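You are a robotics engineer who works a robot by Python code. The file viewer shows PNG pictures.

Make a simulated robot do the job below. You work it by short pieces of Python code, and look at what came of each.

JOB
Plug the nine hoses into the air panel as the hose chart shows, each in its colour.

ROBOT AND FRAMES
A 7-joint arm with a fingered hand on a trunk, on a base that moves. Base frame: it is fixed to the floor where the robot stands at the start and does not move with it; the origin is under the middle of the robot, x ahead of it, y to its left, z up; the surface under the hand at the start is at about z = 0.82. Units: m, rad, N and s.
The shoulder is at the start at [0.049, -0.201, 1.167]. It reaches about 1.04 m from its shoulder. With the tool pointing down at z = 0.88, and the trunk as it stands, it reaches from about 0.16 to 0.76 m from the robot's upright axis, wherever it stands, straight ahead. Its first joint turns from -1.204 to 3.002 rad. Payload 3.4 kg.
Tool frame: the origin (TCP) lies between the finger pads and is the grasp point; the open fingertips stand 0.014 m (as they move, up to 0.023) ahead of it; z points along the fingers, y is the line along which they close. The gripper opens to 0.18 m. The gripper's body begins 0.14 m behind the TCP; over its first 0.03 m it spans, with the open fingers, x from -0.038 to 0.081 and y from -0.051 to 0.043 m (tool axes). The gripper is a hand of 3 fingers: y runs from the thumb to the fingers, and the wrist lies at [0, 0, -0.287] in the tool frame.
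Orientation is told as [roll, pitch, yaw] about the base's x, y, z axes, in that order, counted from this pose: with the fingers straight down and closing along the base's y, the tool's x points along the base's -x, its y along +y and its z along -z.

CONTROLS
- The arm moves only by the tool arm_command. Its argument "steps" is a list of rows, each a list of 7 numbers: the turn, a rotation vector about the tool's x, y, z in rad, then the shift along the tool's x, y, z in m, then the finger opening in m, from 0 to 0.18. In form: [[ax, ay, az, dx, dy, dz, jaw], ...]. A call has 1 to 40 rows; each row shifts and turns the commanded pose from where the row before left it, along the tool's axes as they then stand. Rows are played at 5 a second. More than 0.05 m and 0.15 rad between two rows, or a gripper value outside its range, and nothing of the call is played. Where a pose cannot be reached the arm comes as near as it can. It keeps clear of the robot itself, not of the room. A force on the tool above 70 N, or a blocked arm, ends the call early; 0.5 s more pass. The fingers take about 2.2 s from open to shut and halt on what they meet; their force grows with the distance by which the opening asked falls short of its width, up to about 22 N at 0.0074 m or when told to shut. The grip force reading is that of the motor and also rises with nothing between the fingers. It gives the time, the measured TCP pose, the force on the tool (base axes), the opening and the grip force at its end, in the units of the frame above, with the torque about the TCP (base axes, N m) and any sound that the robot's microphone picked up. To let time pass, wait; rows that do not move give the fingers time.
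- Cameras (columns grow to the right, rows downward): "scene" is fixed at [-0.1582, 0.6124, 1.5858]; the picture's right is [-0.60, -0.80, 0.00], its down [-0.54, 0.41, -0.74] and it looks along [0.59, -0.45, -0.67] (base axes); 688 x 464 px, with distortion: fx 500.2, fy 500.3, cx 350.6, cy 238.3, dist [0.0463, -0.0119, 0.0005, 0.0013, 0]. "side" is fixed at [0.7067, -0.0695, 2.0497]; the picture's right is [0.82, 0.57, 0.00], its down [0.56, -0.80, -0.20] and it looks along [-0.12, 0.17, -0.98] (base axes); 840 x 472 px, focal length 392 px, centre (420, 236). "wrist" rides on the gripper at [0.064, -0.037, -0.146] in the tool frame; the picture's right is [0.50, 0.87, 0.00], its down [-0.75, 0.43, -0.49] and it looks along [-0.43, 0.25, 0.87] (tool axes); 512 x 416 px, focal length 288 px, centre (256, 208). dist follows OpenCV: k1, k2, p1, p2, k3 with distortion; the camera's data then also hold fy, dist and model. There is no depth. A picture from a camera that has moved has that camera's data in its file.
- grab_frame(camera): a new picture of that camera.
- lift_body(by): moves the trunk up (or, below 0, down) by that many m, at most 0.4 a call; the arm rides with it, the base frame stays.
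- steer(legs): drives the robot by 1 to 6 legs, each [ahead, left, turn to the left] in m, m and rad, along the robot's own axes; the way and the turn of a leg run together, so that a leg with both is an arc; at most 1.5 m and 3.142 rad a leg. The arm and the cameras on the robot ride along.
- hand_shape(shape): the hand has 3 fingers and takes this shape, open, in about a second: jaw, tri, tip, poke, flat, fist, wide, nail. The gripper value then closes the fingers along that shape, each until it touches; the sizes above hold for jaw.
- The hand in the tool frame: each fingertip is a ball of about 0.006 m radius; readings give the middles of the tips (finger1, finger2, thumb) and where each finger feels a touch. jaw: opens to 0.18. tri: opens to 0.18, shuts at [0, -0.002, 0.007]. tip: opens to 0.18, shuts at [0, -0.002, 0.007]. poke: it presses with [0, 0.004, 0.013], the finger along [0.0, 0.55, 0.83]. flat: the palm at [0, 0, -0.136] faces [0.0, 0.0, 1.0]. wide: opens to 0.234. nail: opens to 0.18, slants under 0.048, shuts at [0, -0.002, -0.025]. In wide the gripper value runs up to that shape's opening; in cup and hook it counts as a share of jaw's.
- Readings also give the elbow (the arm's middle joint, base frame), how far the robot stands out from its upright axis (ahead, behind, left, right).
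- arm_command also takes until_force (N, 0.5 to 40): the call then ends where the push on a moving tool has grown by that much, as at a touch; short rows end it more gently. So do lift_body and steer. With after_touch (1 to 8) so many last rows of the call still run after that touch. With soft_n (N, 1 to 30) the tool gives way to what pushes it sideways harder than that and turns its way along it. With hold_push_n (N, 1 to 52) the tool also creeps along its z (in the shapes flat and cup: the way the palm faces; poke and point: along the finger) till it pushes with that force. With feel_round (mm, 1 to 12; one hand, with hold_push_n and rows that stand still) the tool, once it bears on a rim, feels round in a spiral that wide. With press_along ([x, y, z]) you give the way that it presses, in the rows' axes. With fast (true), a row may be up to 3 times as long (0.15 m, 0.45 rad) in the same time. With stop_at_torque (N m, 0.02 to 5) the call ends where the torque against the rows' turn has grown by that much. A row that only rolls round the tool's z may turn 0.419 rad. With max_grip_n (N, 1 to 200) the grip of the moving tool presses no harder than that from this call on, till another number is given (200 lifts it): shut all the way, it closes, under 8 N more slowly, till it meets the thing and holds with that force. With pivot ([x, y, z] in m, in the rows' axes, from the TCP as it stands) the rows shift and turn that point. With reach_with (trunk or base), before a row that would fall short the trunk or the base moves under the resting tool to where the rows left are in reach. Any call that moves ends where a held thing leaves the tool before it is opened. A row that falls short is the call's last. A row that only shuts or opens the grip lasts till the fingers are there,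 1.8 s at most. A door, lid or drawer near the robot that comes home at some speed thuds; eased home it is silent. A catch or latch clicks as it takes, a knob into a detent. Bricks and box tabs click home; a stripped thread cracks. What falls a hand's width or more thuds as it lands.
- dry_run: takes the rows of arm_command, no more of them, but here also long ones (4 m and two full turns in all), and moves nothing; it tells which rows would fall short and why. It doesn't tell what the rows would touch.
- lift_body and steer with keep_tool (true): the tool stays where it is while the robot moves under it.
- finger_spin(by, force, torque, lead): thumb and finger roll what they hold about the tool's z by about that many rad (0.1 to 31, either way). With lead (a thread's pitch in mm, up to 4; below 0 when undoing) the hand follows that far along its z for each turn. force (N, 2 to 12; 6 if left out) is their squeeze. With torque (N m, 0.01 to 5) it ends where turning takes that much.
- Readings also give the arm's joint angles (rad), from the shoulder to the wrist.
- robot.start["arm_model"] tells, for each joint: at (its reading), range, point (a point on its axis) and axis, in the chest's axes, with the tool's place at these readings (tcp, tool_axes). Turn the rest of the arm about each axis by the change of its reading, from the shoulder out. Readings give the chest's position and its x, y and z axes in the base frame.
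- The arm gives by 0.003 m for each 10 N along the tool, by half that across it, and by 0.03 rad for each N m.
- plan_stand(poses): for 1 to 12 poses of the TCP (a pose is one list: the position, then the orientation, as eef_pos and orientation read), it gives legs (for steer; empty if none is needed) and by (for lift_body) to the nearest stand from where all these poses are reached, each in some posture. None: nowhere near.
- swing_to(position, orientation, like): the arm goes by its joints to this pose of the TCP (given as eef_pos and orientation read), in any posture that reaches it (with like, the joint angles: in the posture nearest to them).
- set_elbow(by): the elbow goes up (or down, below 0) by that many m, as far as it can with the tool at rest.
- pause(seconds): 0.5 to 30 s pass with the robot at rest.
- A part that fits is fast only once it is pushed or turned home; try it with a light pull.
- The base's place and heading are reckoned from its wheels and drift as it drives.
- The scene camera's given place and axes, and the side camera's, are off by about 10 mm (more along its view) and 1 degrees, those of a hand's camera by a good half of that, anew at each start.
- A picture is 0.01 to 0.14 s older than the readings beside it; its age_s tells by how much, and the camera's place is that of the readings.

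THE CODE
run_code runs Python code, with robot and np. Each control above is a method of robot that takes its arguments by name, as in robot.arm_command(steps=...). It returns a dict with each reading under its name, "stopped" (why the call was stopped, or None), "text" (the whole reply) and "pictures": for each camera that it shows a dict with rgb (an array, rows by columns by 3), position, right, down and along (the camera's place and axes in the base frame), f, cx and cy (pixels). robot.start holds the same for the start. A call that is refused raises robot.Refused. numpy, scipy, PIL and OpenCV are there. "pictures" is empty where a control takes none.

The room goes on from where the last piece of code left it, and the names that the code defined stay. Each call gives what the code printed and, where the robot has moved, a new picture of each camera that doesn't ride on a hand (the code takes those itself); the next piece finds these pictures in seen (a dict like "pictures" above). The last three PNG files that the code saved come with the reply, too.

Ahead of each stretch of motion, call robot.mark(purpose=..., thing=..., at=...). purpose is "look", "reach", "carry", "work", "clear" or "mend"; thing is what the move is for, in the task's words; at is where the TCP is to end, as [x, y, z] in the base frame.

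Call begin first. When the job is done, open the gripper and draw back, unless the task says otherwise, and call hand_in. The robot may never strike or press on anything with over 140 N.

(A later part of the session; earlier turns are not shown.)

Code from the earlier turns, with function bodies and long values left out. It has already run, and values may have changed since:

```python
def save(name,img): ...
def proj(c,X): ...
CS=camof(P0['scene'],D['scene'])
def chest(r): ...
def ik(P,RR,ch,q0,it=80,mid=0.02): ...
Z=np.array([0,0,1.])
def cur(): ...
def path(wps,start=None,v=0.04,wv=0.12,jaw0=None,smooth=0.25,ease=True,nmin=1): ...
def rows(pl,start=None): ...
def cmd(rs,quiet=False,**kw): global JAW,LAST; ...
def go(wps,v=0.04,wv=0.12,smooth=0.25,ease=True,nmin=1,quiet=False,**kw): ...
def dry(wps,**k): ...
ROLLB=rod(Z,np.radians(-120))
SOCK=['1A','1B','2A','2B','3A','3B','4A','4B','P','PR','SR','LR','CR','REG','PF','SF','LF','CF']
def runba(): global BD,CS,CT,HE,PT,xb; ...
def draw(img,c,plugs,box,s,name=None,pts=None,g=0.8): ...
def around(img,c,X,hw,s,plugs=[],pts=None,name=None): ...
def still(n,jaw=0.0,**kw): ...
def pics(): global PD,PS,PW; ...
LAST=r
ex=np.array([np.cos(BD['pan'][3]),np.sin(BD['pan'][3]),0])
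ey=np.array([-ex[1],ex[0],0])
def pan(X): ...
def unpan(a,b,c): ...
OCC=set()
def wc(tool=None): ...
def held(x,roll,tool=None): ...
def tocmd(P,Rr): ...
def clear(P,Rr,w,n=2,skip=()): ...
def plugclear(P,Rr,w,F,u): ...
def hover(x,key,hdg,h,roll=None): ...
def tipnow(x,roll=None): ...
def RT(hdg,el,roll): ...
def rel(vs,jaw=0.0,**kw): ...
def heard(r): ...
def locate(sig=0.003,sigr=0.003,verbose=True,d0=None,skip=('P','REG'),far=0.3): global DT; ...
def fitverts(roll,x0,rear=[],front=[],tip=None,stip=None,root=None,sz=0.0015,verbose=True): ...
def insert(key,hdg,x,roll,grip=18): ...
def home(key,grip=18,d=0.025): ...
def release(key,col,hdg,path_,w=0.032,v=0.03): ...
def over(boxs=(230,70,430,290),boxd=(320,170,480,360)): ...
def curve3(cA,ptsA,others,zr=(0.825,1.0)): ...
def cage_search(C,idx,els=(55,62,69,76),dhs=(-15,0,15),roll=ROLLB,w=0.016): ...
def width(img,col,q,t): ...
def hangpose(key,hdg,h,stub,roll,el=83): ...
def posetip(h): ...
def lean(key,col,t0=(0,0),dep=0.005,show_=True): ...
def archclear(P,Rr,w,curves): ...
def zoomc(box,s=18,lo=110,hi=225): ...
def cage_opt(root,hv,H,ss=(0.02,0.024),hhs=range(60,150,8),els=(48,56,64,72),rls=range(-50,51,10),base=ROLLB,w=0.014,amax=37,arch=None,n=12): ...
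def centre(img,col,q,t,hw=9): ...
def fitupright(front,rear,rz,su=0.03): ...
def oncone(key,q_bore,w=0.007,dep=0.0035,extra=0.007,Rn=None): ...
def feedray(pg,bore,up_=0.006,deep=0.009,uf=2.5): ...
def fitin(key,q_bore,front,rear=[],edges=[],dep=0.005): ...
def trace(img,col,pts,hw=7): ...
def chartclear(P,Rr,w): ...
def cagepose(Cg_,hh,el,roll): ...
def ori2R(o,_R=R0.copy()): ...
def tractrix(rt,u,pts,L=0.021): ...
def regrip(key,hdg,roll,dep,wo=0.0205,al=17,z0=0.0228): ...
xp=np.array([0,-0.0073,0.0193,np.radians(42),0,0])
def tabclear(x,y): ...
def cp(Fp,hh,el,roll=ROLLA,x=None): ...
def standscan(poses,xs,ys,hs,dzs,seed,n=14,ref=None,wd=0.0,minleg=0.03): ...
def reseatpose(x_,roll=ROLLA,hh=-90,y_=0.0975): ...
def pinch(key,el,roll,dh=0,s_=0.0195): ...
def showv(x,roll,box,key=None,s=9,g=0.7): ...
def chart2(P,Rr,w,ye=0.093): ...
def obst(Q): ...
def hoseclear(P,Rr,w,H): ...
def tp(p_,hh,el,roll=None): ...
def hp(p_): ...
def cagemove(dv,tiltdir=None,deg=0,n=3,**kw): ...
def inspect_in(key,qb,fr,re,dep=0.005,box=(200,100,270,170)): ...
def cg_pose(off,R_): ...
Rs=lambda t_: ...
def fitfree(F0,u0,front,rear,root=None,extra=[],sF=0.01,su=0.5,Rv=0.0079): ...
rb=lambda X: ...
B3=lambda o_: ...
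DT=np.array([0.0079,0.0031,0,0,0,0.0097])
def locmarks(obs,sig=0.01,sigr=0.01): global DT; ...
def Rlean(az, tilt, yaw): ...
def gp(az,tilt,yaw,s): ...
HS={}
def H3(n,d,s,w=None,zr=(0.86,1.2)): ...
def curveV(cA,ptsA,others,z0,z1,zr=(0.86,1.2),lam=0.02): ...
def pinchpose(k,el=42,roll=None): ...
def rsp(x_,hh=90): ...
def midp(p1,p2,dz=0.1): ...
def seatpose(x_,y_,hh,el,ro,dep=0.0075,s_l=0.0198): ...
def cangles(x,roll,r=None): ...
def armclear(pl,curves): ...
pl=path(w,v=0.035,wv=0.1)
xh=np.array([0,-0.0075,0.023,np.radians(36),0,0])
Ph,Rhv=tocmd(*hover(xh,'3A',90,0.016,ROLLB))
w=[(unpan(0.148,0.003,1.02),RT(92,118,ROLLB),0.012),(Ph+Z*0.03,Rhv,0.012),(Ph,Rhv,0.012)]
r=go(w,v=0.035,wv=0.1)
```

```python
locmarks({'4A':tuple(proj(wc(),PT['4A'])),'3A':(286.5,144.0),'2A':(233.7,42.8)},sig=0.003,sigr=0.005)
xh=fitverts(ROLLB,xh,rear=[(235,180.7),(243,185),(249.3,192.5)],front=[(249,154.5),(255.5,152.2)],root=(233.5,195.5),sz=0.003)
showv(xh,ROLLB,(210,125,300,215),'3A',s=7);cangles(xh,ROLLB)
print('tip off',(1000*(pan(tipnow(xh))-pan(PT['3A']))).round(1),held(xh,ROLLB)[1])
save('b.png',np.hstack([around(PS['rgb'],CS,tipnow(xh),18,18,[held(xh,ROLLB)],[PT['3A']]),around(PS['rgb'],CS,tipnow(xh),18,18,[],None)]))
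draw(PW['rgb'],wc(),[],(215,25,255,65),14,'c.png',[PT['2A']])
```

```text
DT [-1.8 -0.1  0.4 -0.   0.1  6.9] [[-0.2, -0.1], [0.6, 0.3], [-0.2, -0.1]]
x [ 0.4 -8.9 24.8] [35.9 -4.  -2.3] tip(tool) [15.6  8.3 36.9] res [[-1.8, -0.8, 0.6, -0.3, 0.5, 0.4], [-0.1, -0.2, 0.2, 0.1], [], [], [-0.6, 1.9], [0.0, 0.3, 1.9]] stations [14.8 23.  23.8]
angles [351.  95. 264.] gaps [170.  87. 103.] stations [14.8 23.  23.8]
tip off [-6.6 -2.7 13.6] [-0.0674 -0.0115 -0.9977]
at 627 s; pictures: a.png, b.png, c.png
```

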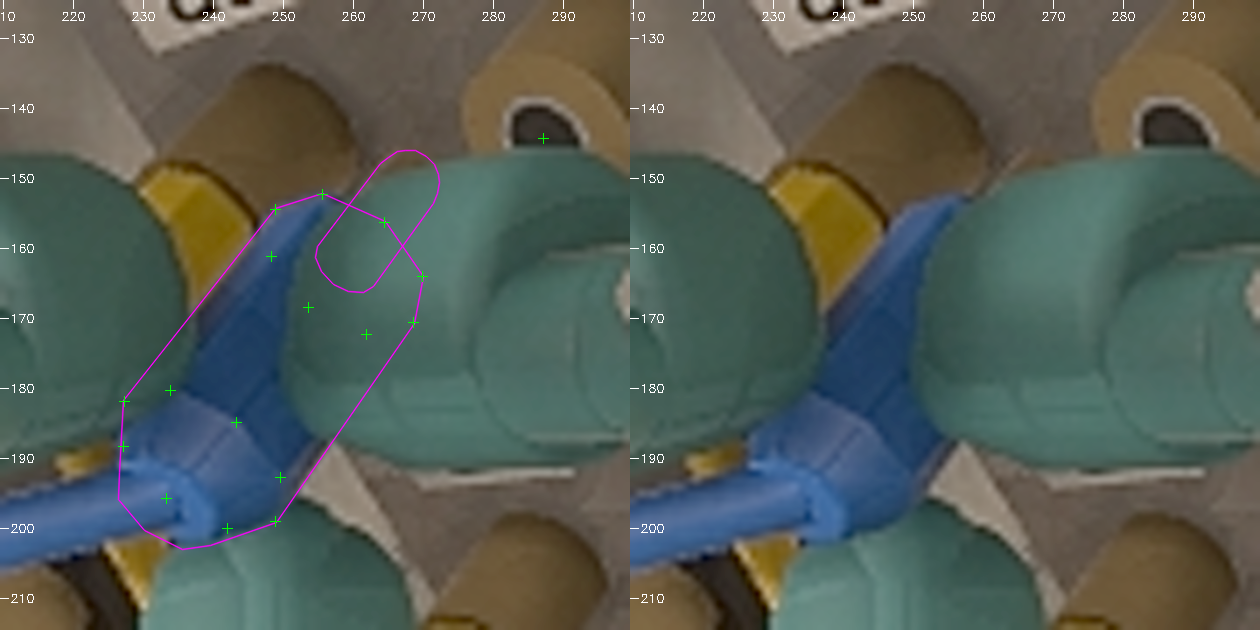

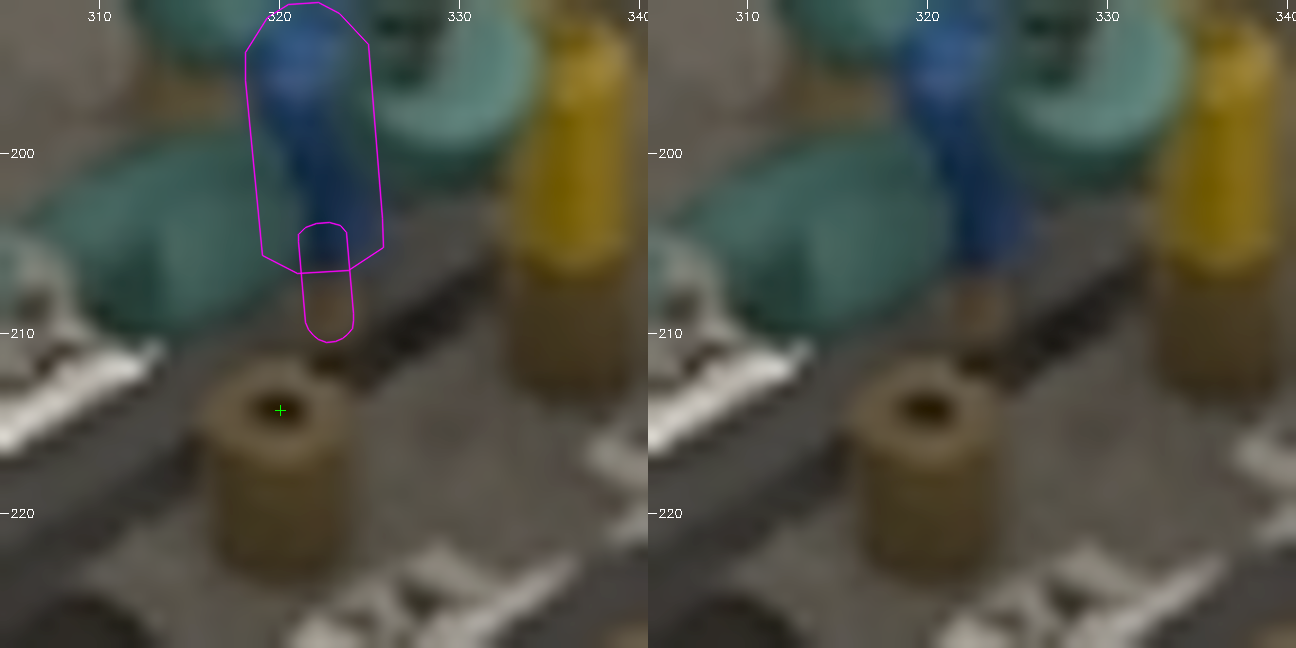

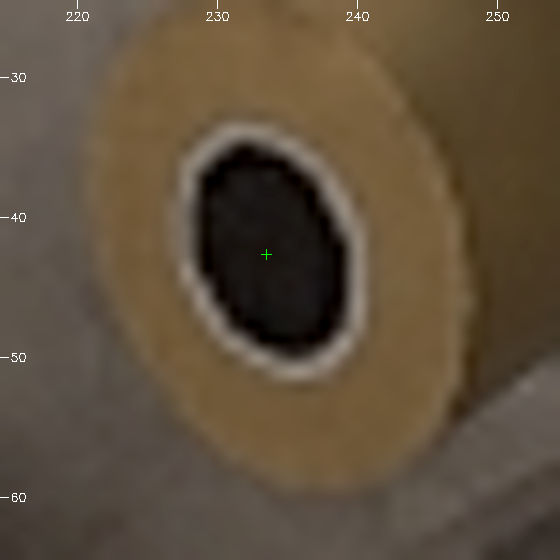

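```python
Pi,Ri=tocmd(*hover(xh,'3A',90,0.003,ROLLB))
robot.mark(purpose='work',thing='push the plug into socket 3A',at=[float(v) for v in Pi-Z*0.02])
r=cmd(rows(path([(Pi,Ri,0.012)],v=0.005,wv=0.05,ease=True)),quiet=True)
print('tip off',(1000*(pan(tipnow(xh))-pan(PT['3A']))).round(1))
pics();showv(xh,ROLLB,(210,125,300,215),'3A',s=7)
save('b.png',np.hstack([around(PS['rgb'],CS,tipnow(xh),18,18,[held(xh,ROLLB)],[PT['3A']]),around(PS['rgb'],CS,tipnow(xh),18,18,[],None)]))
```

```text
tip off [-1.2 -1.2  2.1]
at 629 s; pictures: scene, side, a.png, b.png
```

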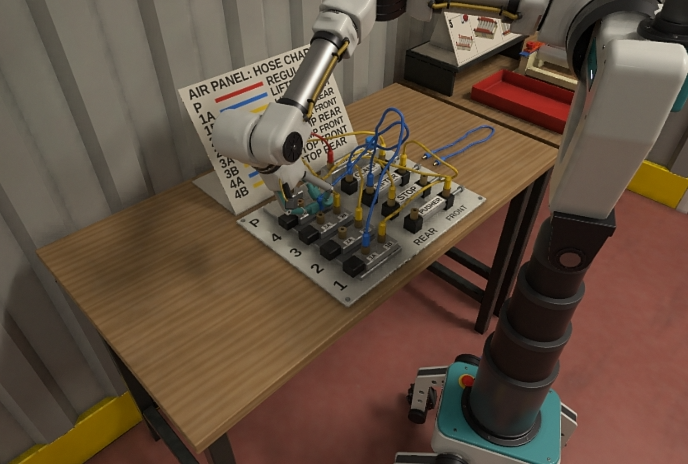

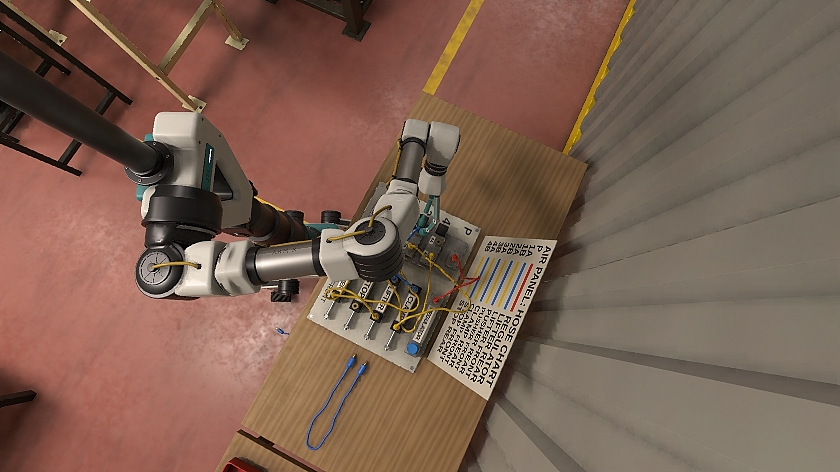

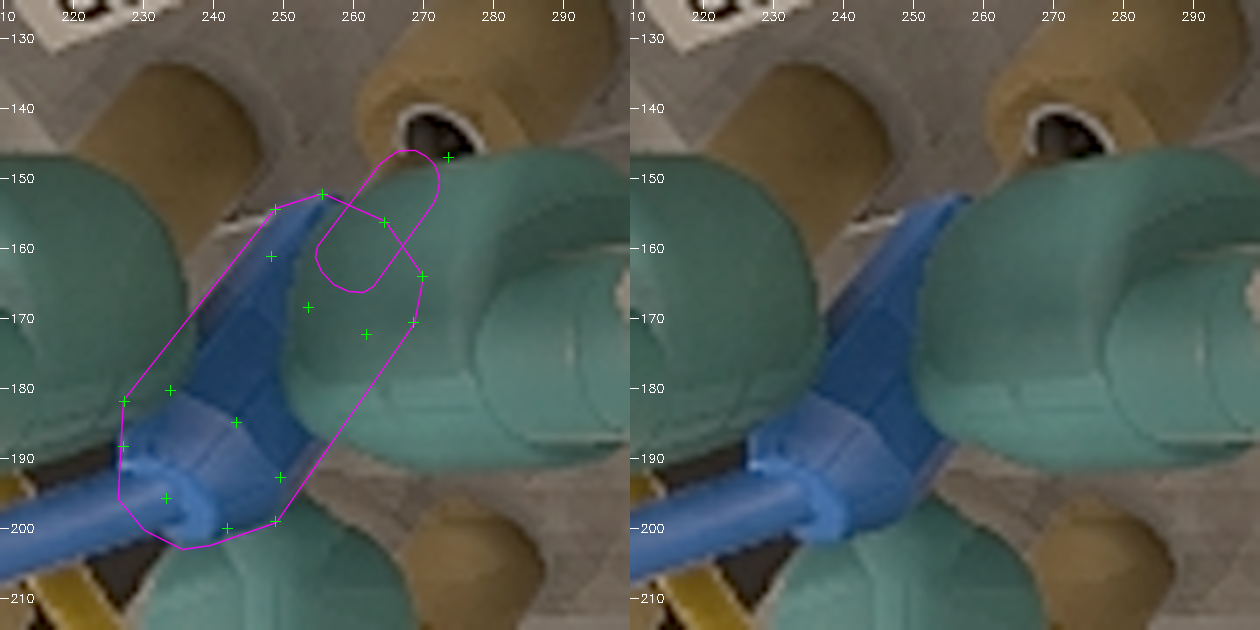

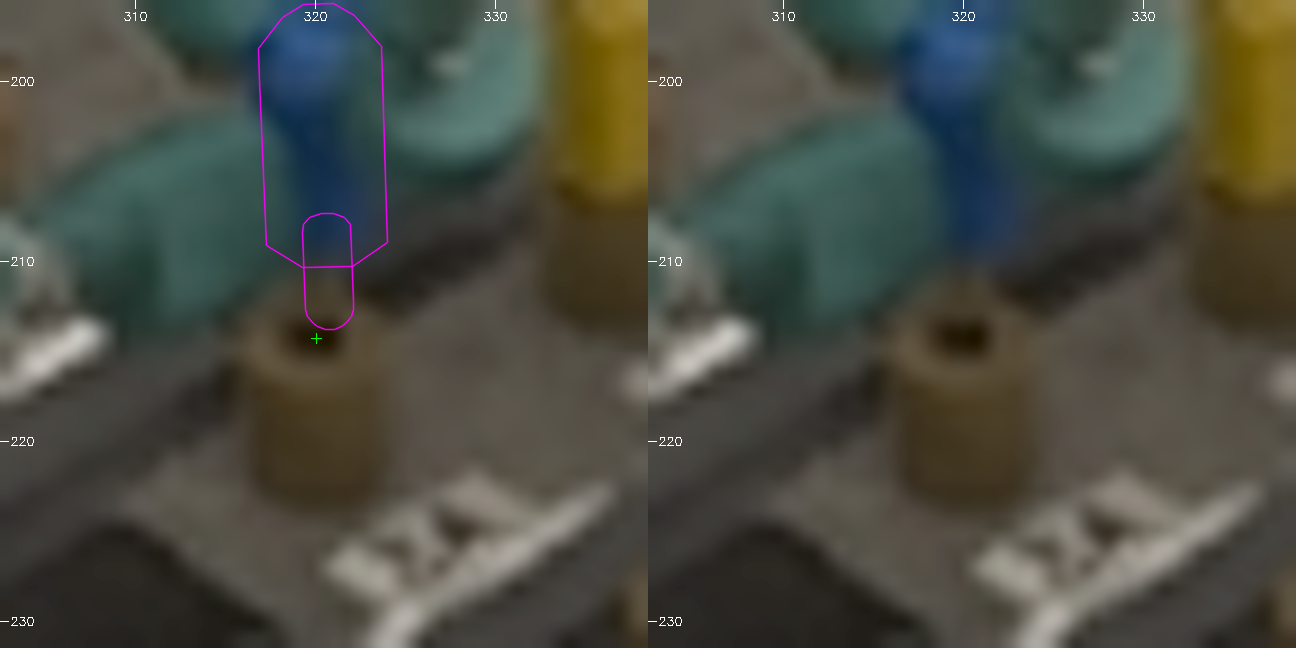

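```python
locmarks({'3A':(272.8,145.9)},sig=0.003,sigr=0.0005)
print('tip off',(1000*(pan(tipnow(xh))-pan(PT['3A']))).round(1))
Pi,Ri=tocmd(*hover(xh,'3A',90,0.0015,ROLLB))
r=cmd(rows([(Pi,Ri,0.012),(Pi-Z*0.001,Ri,0.012)]+[(Pi-Z*d_,Ri,0.012) for d_ in (0.003,0.0055,0.008)]),until_force=4)
print('tip off',(1000*(pan(tipnow(xh))-pan(PT['3A']))).round(1))
pics();showv(xh,ROLLB,(210,125,300,215),'3A',s=7)
```

```text
DT [-0.7 -0.2  0.  -0.  -0.   6.9] [[-0.0, 0.0]]
tip off [-0.1 -1.5  1.8]
t 630.2 p [0.5574, 0.1527, 0.9192] o [-0.285, -0.576, -0.844] F [-0.9, -0.3, 1.2] T [-0.01, -0.04, 0.0] w 0.016 g 2.4 stop None
  q [1.693, -0.035, -2.065, 1.463, 1.874, -1.714, 1.356] tips [[0.0081, 0.0044, 0.0062], [-0.0111, 0.0081, 0.0062], [-0.0003, -0.0129, 0.0056]]
  > touch: [-, [-0.0087, 0.004, 0.0068], [-0.0022, -0.0081, 0.0065]]
  > joints allow a turn about the tool's z of: [1.92, -4.363]
tip off [ 1.2 -0.3 -5.4]
at 630 s; pictures: scene, side, a.png
```

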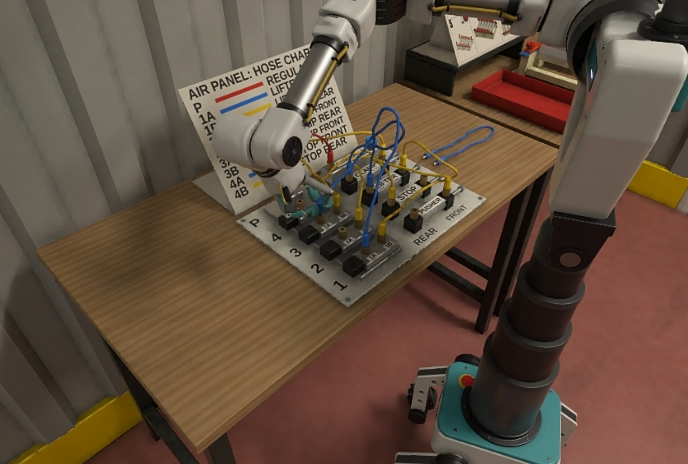

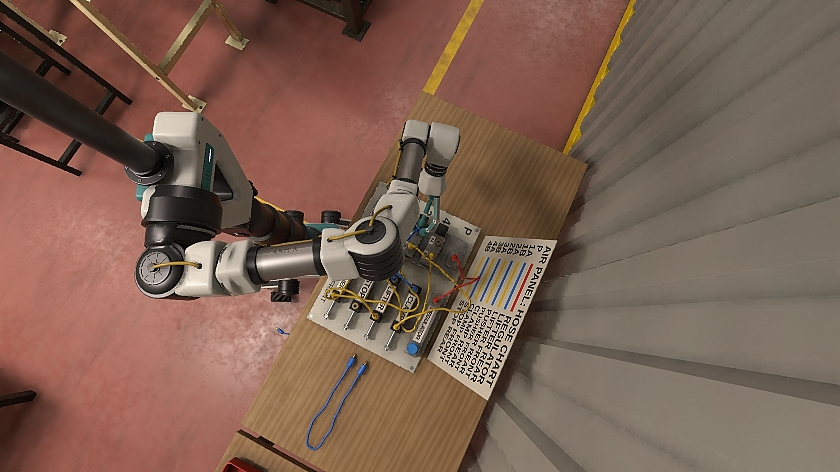

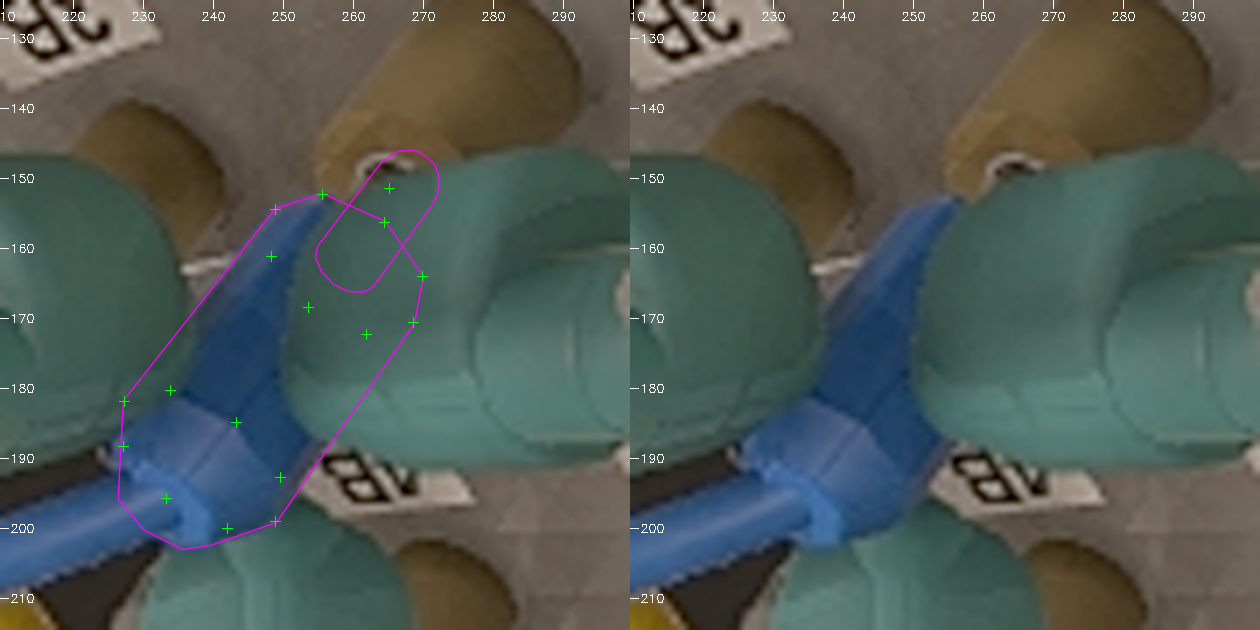

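```python
a0,A0=cur();Pi,Ri=tocmd(*hover(xh,'3A',90,-0.0105,ROLLB))
r=cmd(rows([(a0*0.67+Pi*0.33,Ri,0.009),(a0*0.33+Pi*0.67,Ri,0.009),(Pi,Ri,0.009)]),until_force=7,max_grip_n=7)
print('tip off',(1000*(pan(tipnow(xh))-pan(PT['3A']))).round(1),heard(r))
pics();showv(xh,ROLLB,(210,125,300,215),'3A',s=7);zoomc((222,142,272,210),s=12,lo=30,hi=170)
save('c.png',np.hstack([around(PS['rgb'],CS,tipnow(xh),18,18,[held(xh,ROLLB)],[PT['3A']]),around(PS['rgb'],CS,tipnow(xh),18,18,[],None)]))
```

```text
t 631.4 p [0.5553, 0.1534, 0.9149] o [-0.275, -0.576, -0.848] F [0.2, -0.2, 5.1] T [-0.02, -0.01, 0.01] w 0.0143 g 6.7 stop None
  q [1.688, -0.035, -2.068, 1.47, 1.864, -1.705, 1.365] tips [[0.0049, 0.0033, 0.0048], [-0.0111, 0.0081, 0.0062], [-0.0003, -0.0108, 0.0066]]
  > touch: [[0.0029, 0.0032, 0.0085], [-0.0085, 0.0044, 0.0065], [-0.0019, -0.008, 0.0054]]
  > joints allow a turn about the tool's z of: [1.92, -4.363]
tip off [-0.4  0.9 -9.7] []
at 631 s; pictures: scene, side, a.png, b.png, c.png
```

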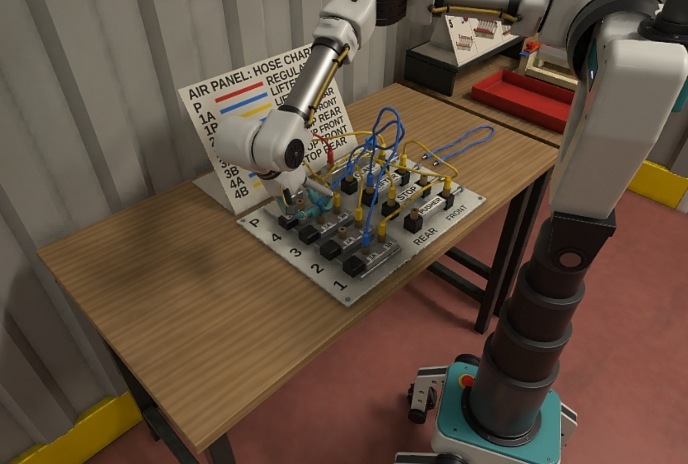

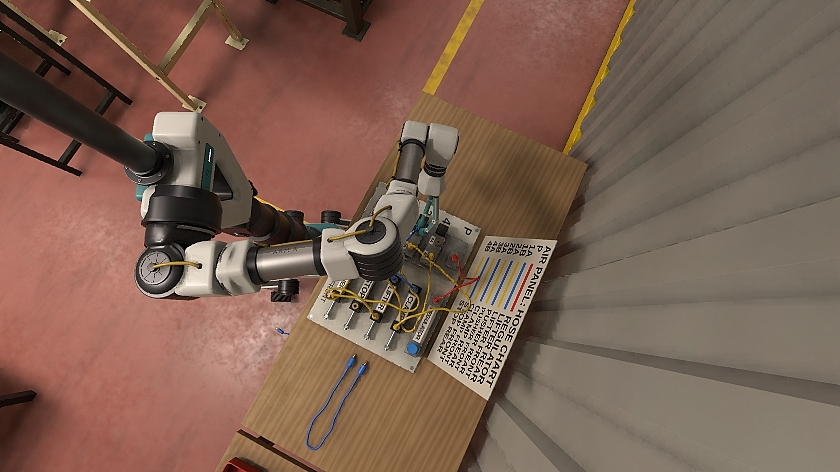

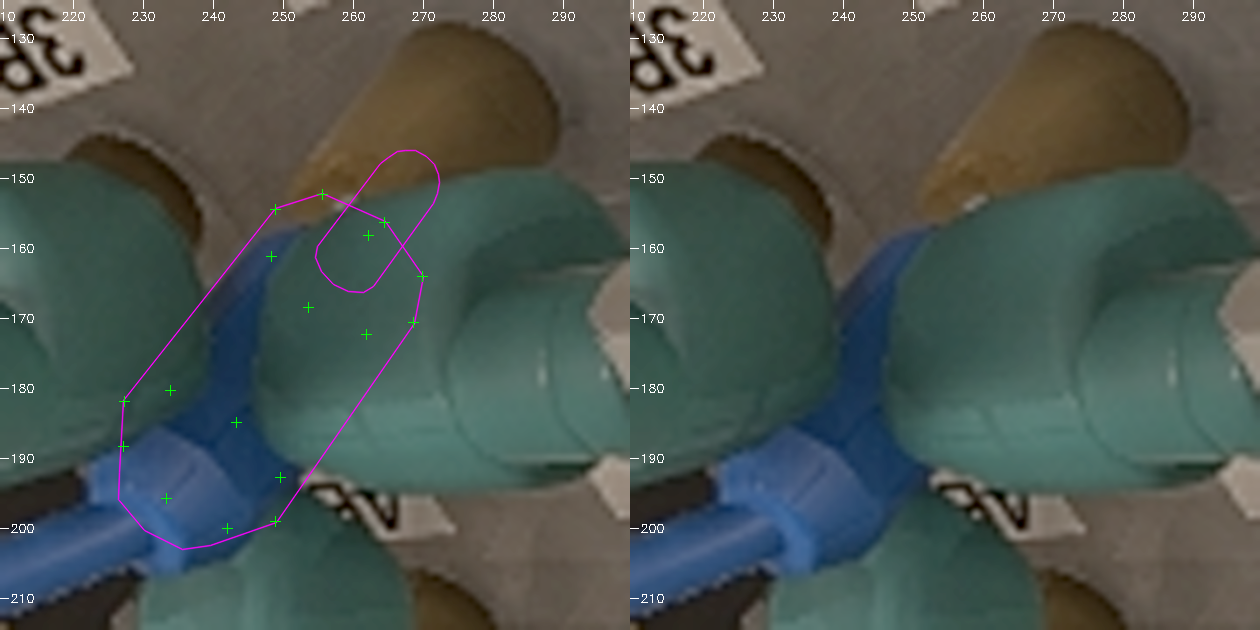

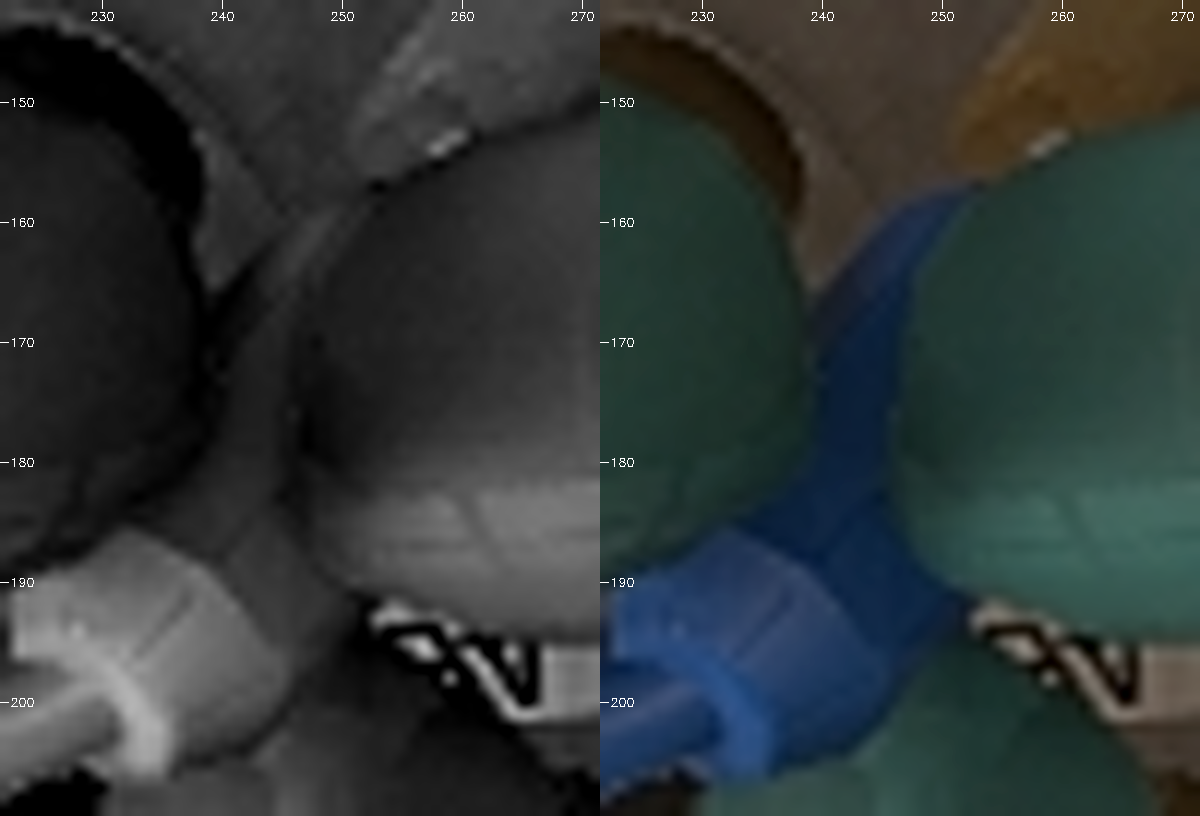

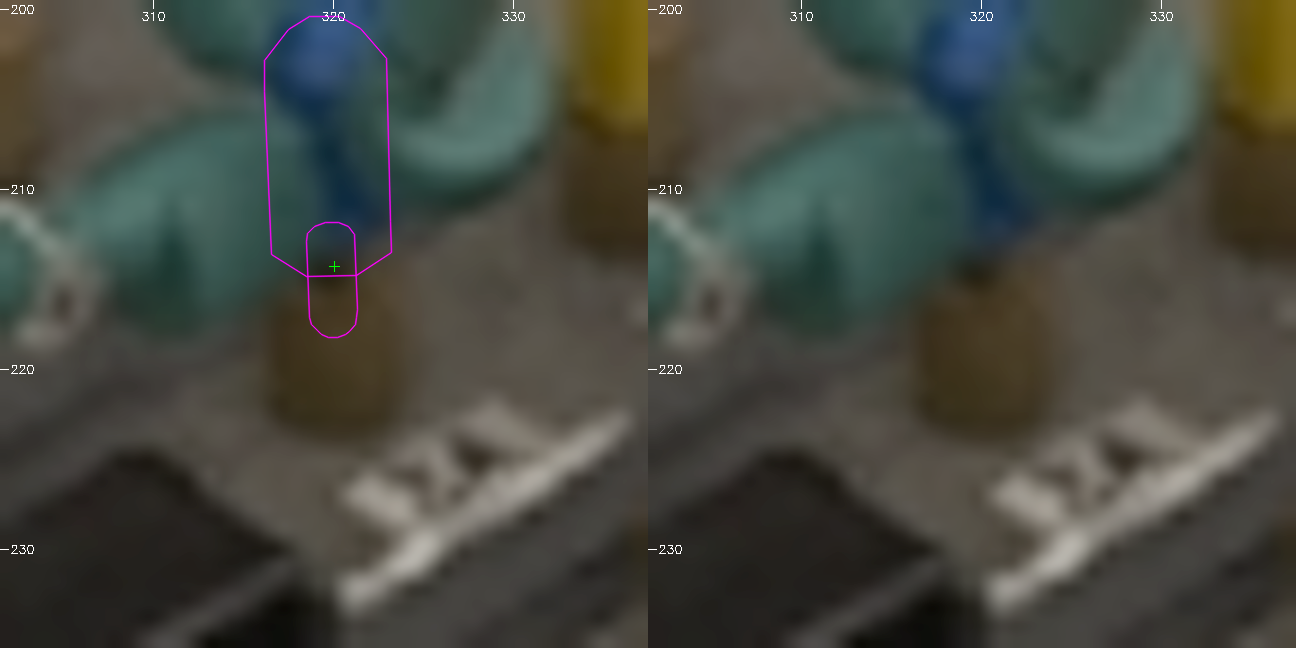

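```python
x2=fitverts(ROLLB,xh,rear=[(231.3,185.5),(239,189.7),(245.2,197.5)],front=[(245.2,158.7),(251.5,156.5)],root=(229.5,200.5),sz=0.004)
print('tip off',(1000*(pan(tipnow(x2))-pan(PT['3A']))).round(1),held(x2,ROLLB)[1]);cangles(x2,ROLLB)
showv(x2,ROLLB,(210,125,300,215),'3A',s=7)
save('c.png',np.hstack([around(PS['rgb'],CS,tipnow(x2),18,18,[held(x2,ROLLB)],[PT['3A']]),around(PS['rgb'],CS,tipnow(x2),18,18,[],None)]))
```

```text
x [ 1.1 -5.7 23.5] [35.6 -4.1 -1.2] tip(tool) [12.4  7.3 35.7] res [[-2.3, -0.9, 0.6, -0.0, 0.5, 0.1], [-0.3, -0.3, 0.4, 0.1], [], [], [-0.7, 1.6], [-0.1, -1.3, 0.5]] stations [15.  21.4 19.5]
tip off [ 0.  -1.  -6.7] [ 0.0051 -0.0061 -1.    ]
angles [351.  85. 273.] gaps [188.  78.  94.] stations [15.  21.4 19.5]
at 631 s; pictures: a.png, c.png
```

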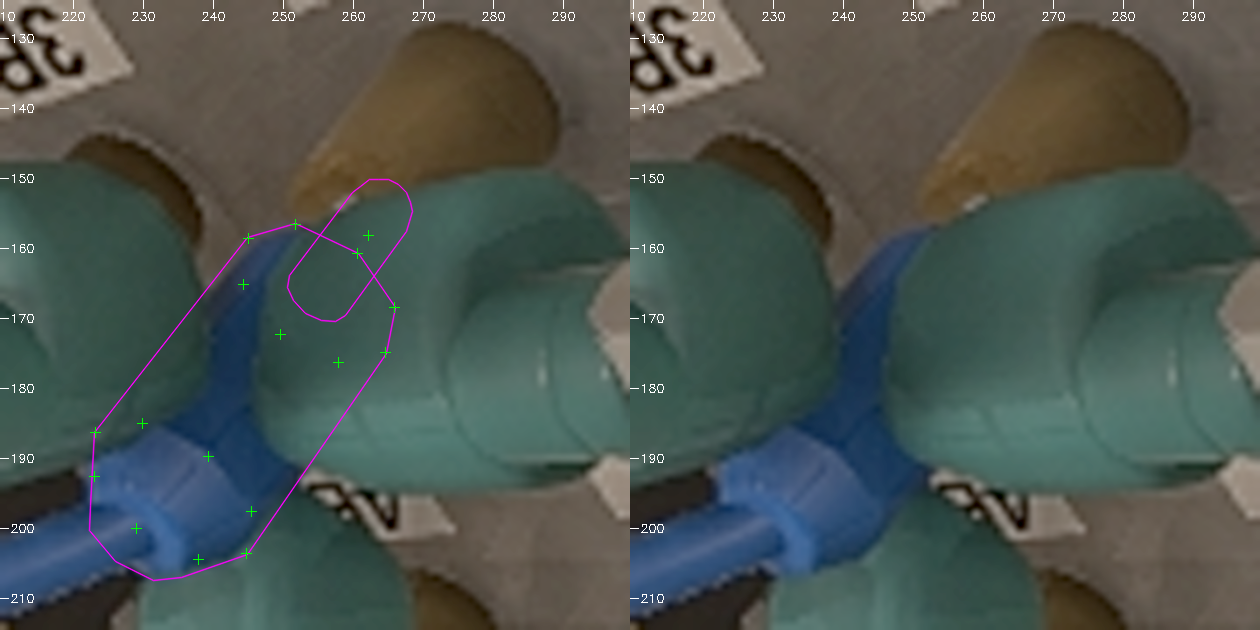

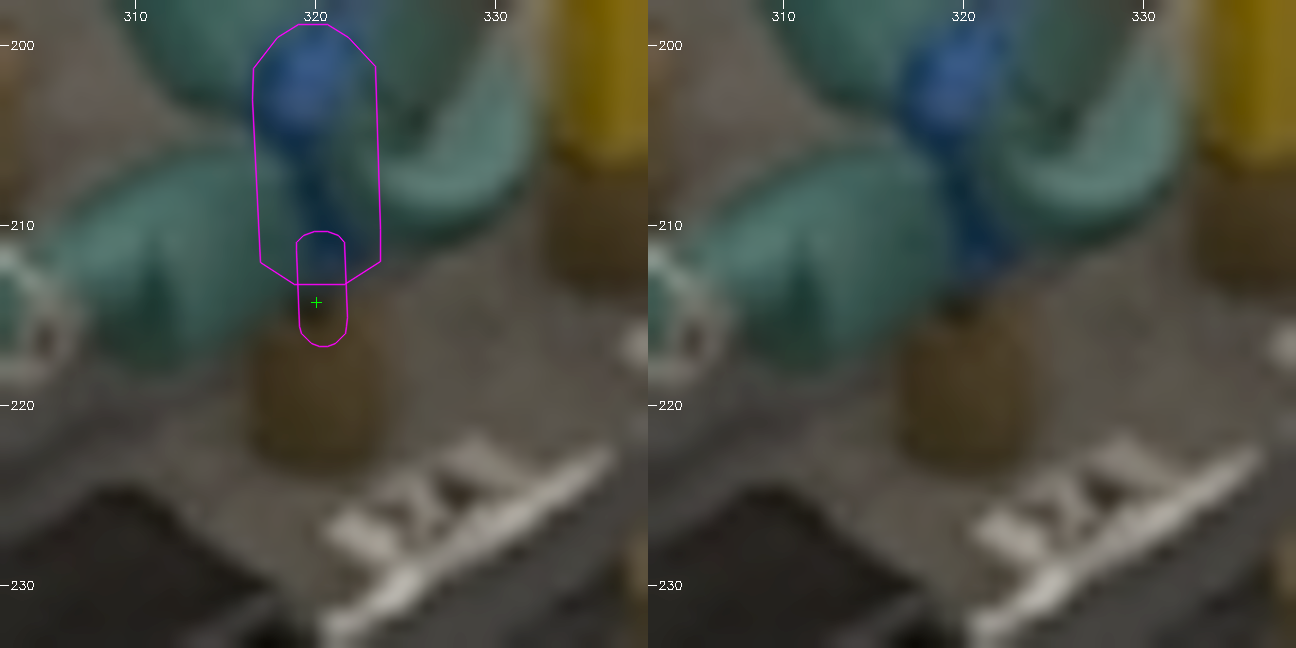

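```python
a0,A0=cur()
r=cmd(rows([(a0-Z*0.0015-ey*0.0004,A0,0.009),(a0-Z*0.003-ey*0.0008,A0,0.009)]),until_force=5,max_grip_n=8)
print(heard(r))
pics();showv(x2,ROLLB,(210,125,300,215),'3A',s=7)
pl,xg_=regrip('3A',90,ROLLB,0.0075)
```

```text
t 632.2 p [0.5551, 0.1537, 0.9115] o [-0.274, -0.574, -0.849] F [0.0, 0.8, 4.0] T [-0.03, 0.01, 0.05] w 0.0144 g 8.2 stop None
  q [1.682, -0.035, -2.07, 1.466, 1.859, -1.702, 1.365] tips [[0.0053, 0.0028, 0.0044], [-0.0102, 0.0079, 0.0068], [-0.0003, -0.0108, 0.0066]]
  > touch: [[0.0031, 0.0034, 0.0102], [-0.0094, 0.0053, 0.0062], [-0.0025, -0.0084, 0.0052]]
  > joints allow a turn about the tool's z of: [1.92, -4.363]
[]
[[4.3, -2.3, 3.7], [3.7, -0.7, 3.0], [2.9, 0.9, 2.7], [2.0, 2.6, 2.6]] (23.2, 'valve2', 'f1', 0)
at 632 s; pictures: scene, side, a.png
```

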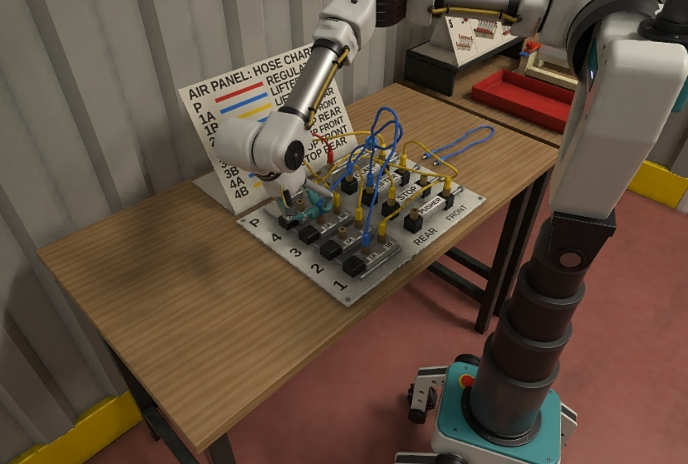

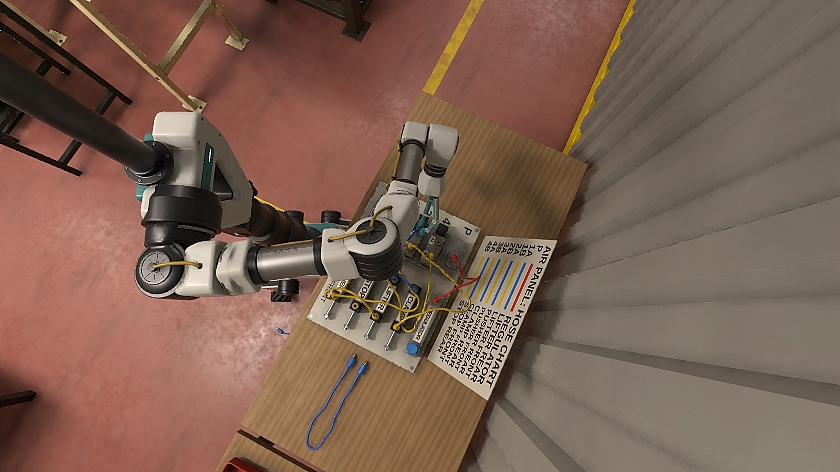

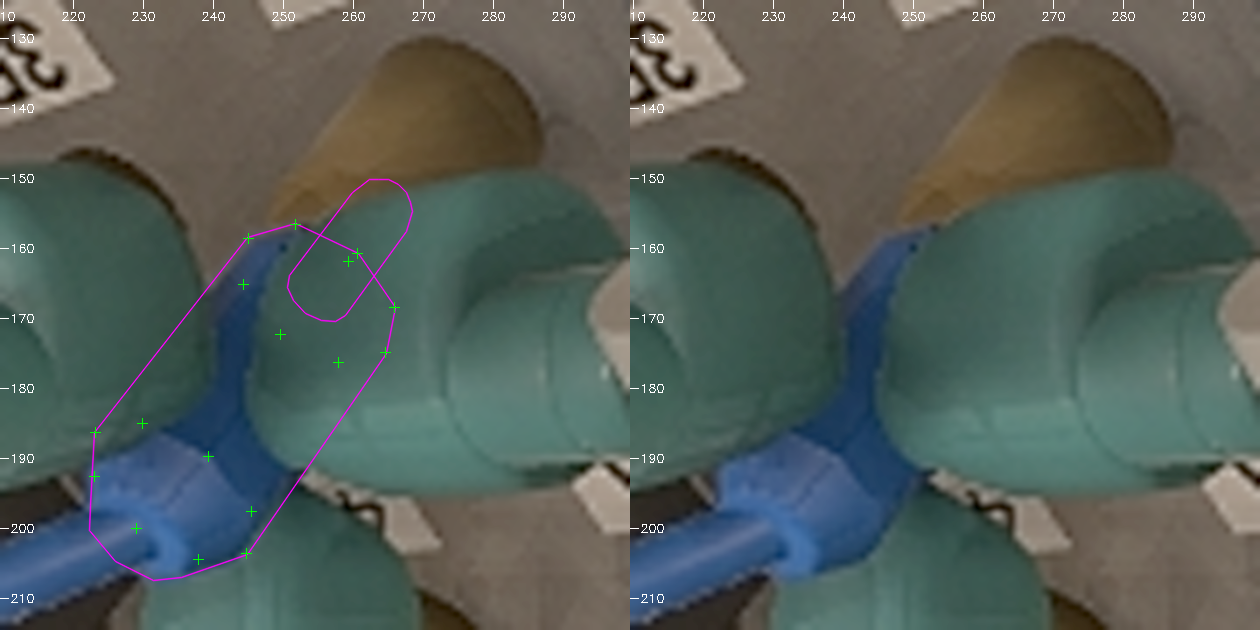

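```python
print('tip off',(1000*(pan(tipnow(x2))-pan(PT['3A']))).round(1))
pl,xg_=regrip('3A',90,ROLLB,0.010)
a0,A0=cur();sh=ex*0.0022
pl=[(p_+sh*max(0,1-i/(len(pl)-1)),R_,j) for i,(p_,R_,j) in enumerate(pl)]
print([plugclear(p_+DT[:3],R_,j,PT['3A']+Z*0.005,-Z).tolist() for p_,R_,j in pl])
r=cmd(rows(pl));r=still(2,0,max_grip_n=12);print(r['fingertips'])
pics();showv(xg_,ROLLB,(210,125,300,215),'3A',s=7)
assert 0.009<r['gripper_width']<0.02
ok=home('3A',18,d=0.02);print(ok)
pics();save('b.png',np.hstack([draw(PW['rgb'],wc(),[],(200,115,300,225),6,None,g=0.7),around(PS['rgb'],CS,PT['3A']+Z*0.01,22,15,[],None)]))
```

```text
tip off [ -0.1  -0.6 -10.1]
[[4.3, -2.3, 3.7], [3.7, -0.7, 3.0], [2.9, 0.9, 2.7], [2.0, 2.6, 2.6]] (23.2, 'valve2', 'f1', 0)
[[4.2, -0.1, 1.5], [3.6, 0.7, 1.6], [2.9, 1.6, 2.0], [2.0, 2.6, 2.6]]
t 634.2 p [0.5599, 0.1468, 0.9101] o [-0.149, -0.251, -0.891] F [-1.7, 1.3, 0.2] T [0.02, 0.0, 0.0] w 0.02 g 0.0 stop None
  q [1.73, 0.246, -2.018, 1.785, 1.735, -1.417, 1.393] tips [[0.0091, 0.0044, 0.0059], [-0.0126, 0.0087, 0.007], [-0.0005, -0.014, 0.0063]]
  > touch: [[0.0048, 0.003, 0.006], -, [-0.0015, -0.0089, 0.0064]]
  > joints allow a turn about the tool's z of: [1.92, -4.363]
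t 635.3 p [0.56, 0.1457, 0.9106] o [-0.149, -0.251, -0.891] F [-0.8, 0.2, -0.1] T [0.05, 0.01, 0.01] w 0.0172 g 8.8 stop None
  q [1.73, 0.248, -2.018, 1.787, 1.733, -1.415, 1.393] tips [[0.0103, 0.0062, 0.0054], [-0.0088, 0.0069, 0.0054], [-0.0005, -0.014, 0.0063]]
  > mean force: [-0.15, 0.21, 0.33]
  > touch: [[0.0063, 0.0041, 0.0065], [-0.007, 0.0036, 0.0059], [-0.0002, -0.0089, 0.0064]]
  > joints allow a turn about the tool's z of: [1.92, -4.363]
[[0.0103, 0.0062, 0.0054], [-0.0088, 0.0069, 0.0054], [-0.0005, -0.014, 0.0063]]
push [ 1.4  1.7 -9.8] [0.7, 1.4, 20.1] False ['heard: snap'] [[0.0065, 0.0059, 0.004], [-0.0094, 0.005, 0.0062], [0.0001, -0.0136, 0.0045]]
True
at 637 s; pictures: scene, side, a.png, b.png
```

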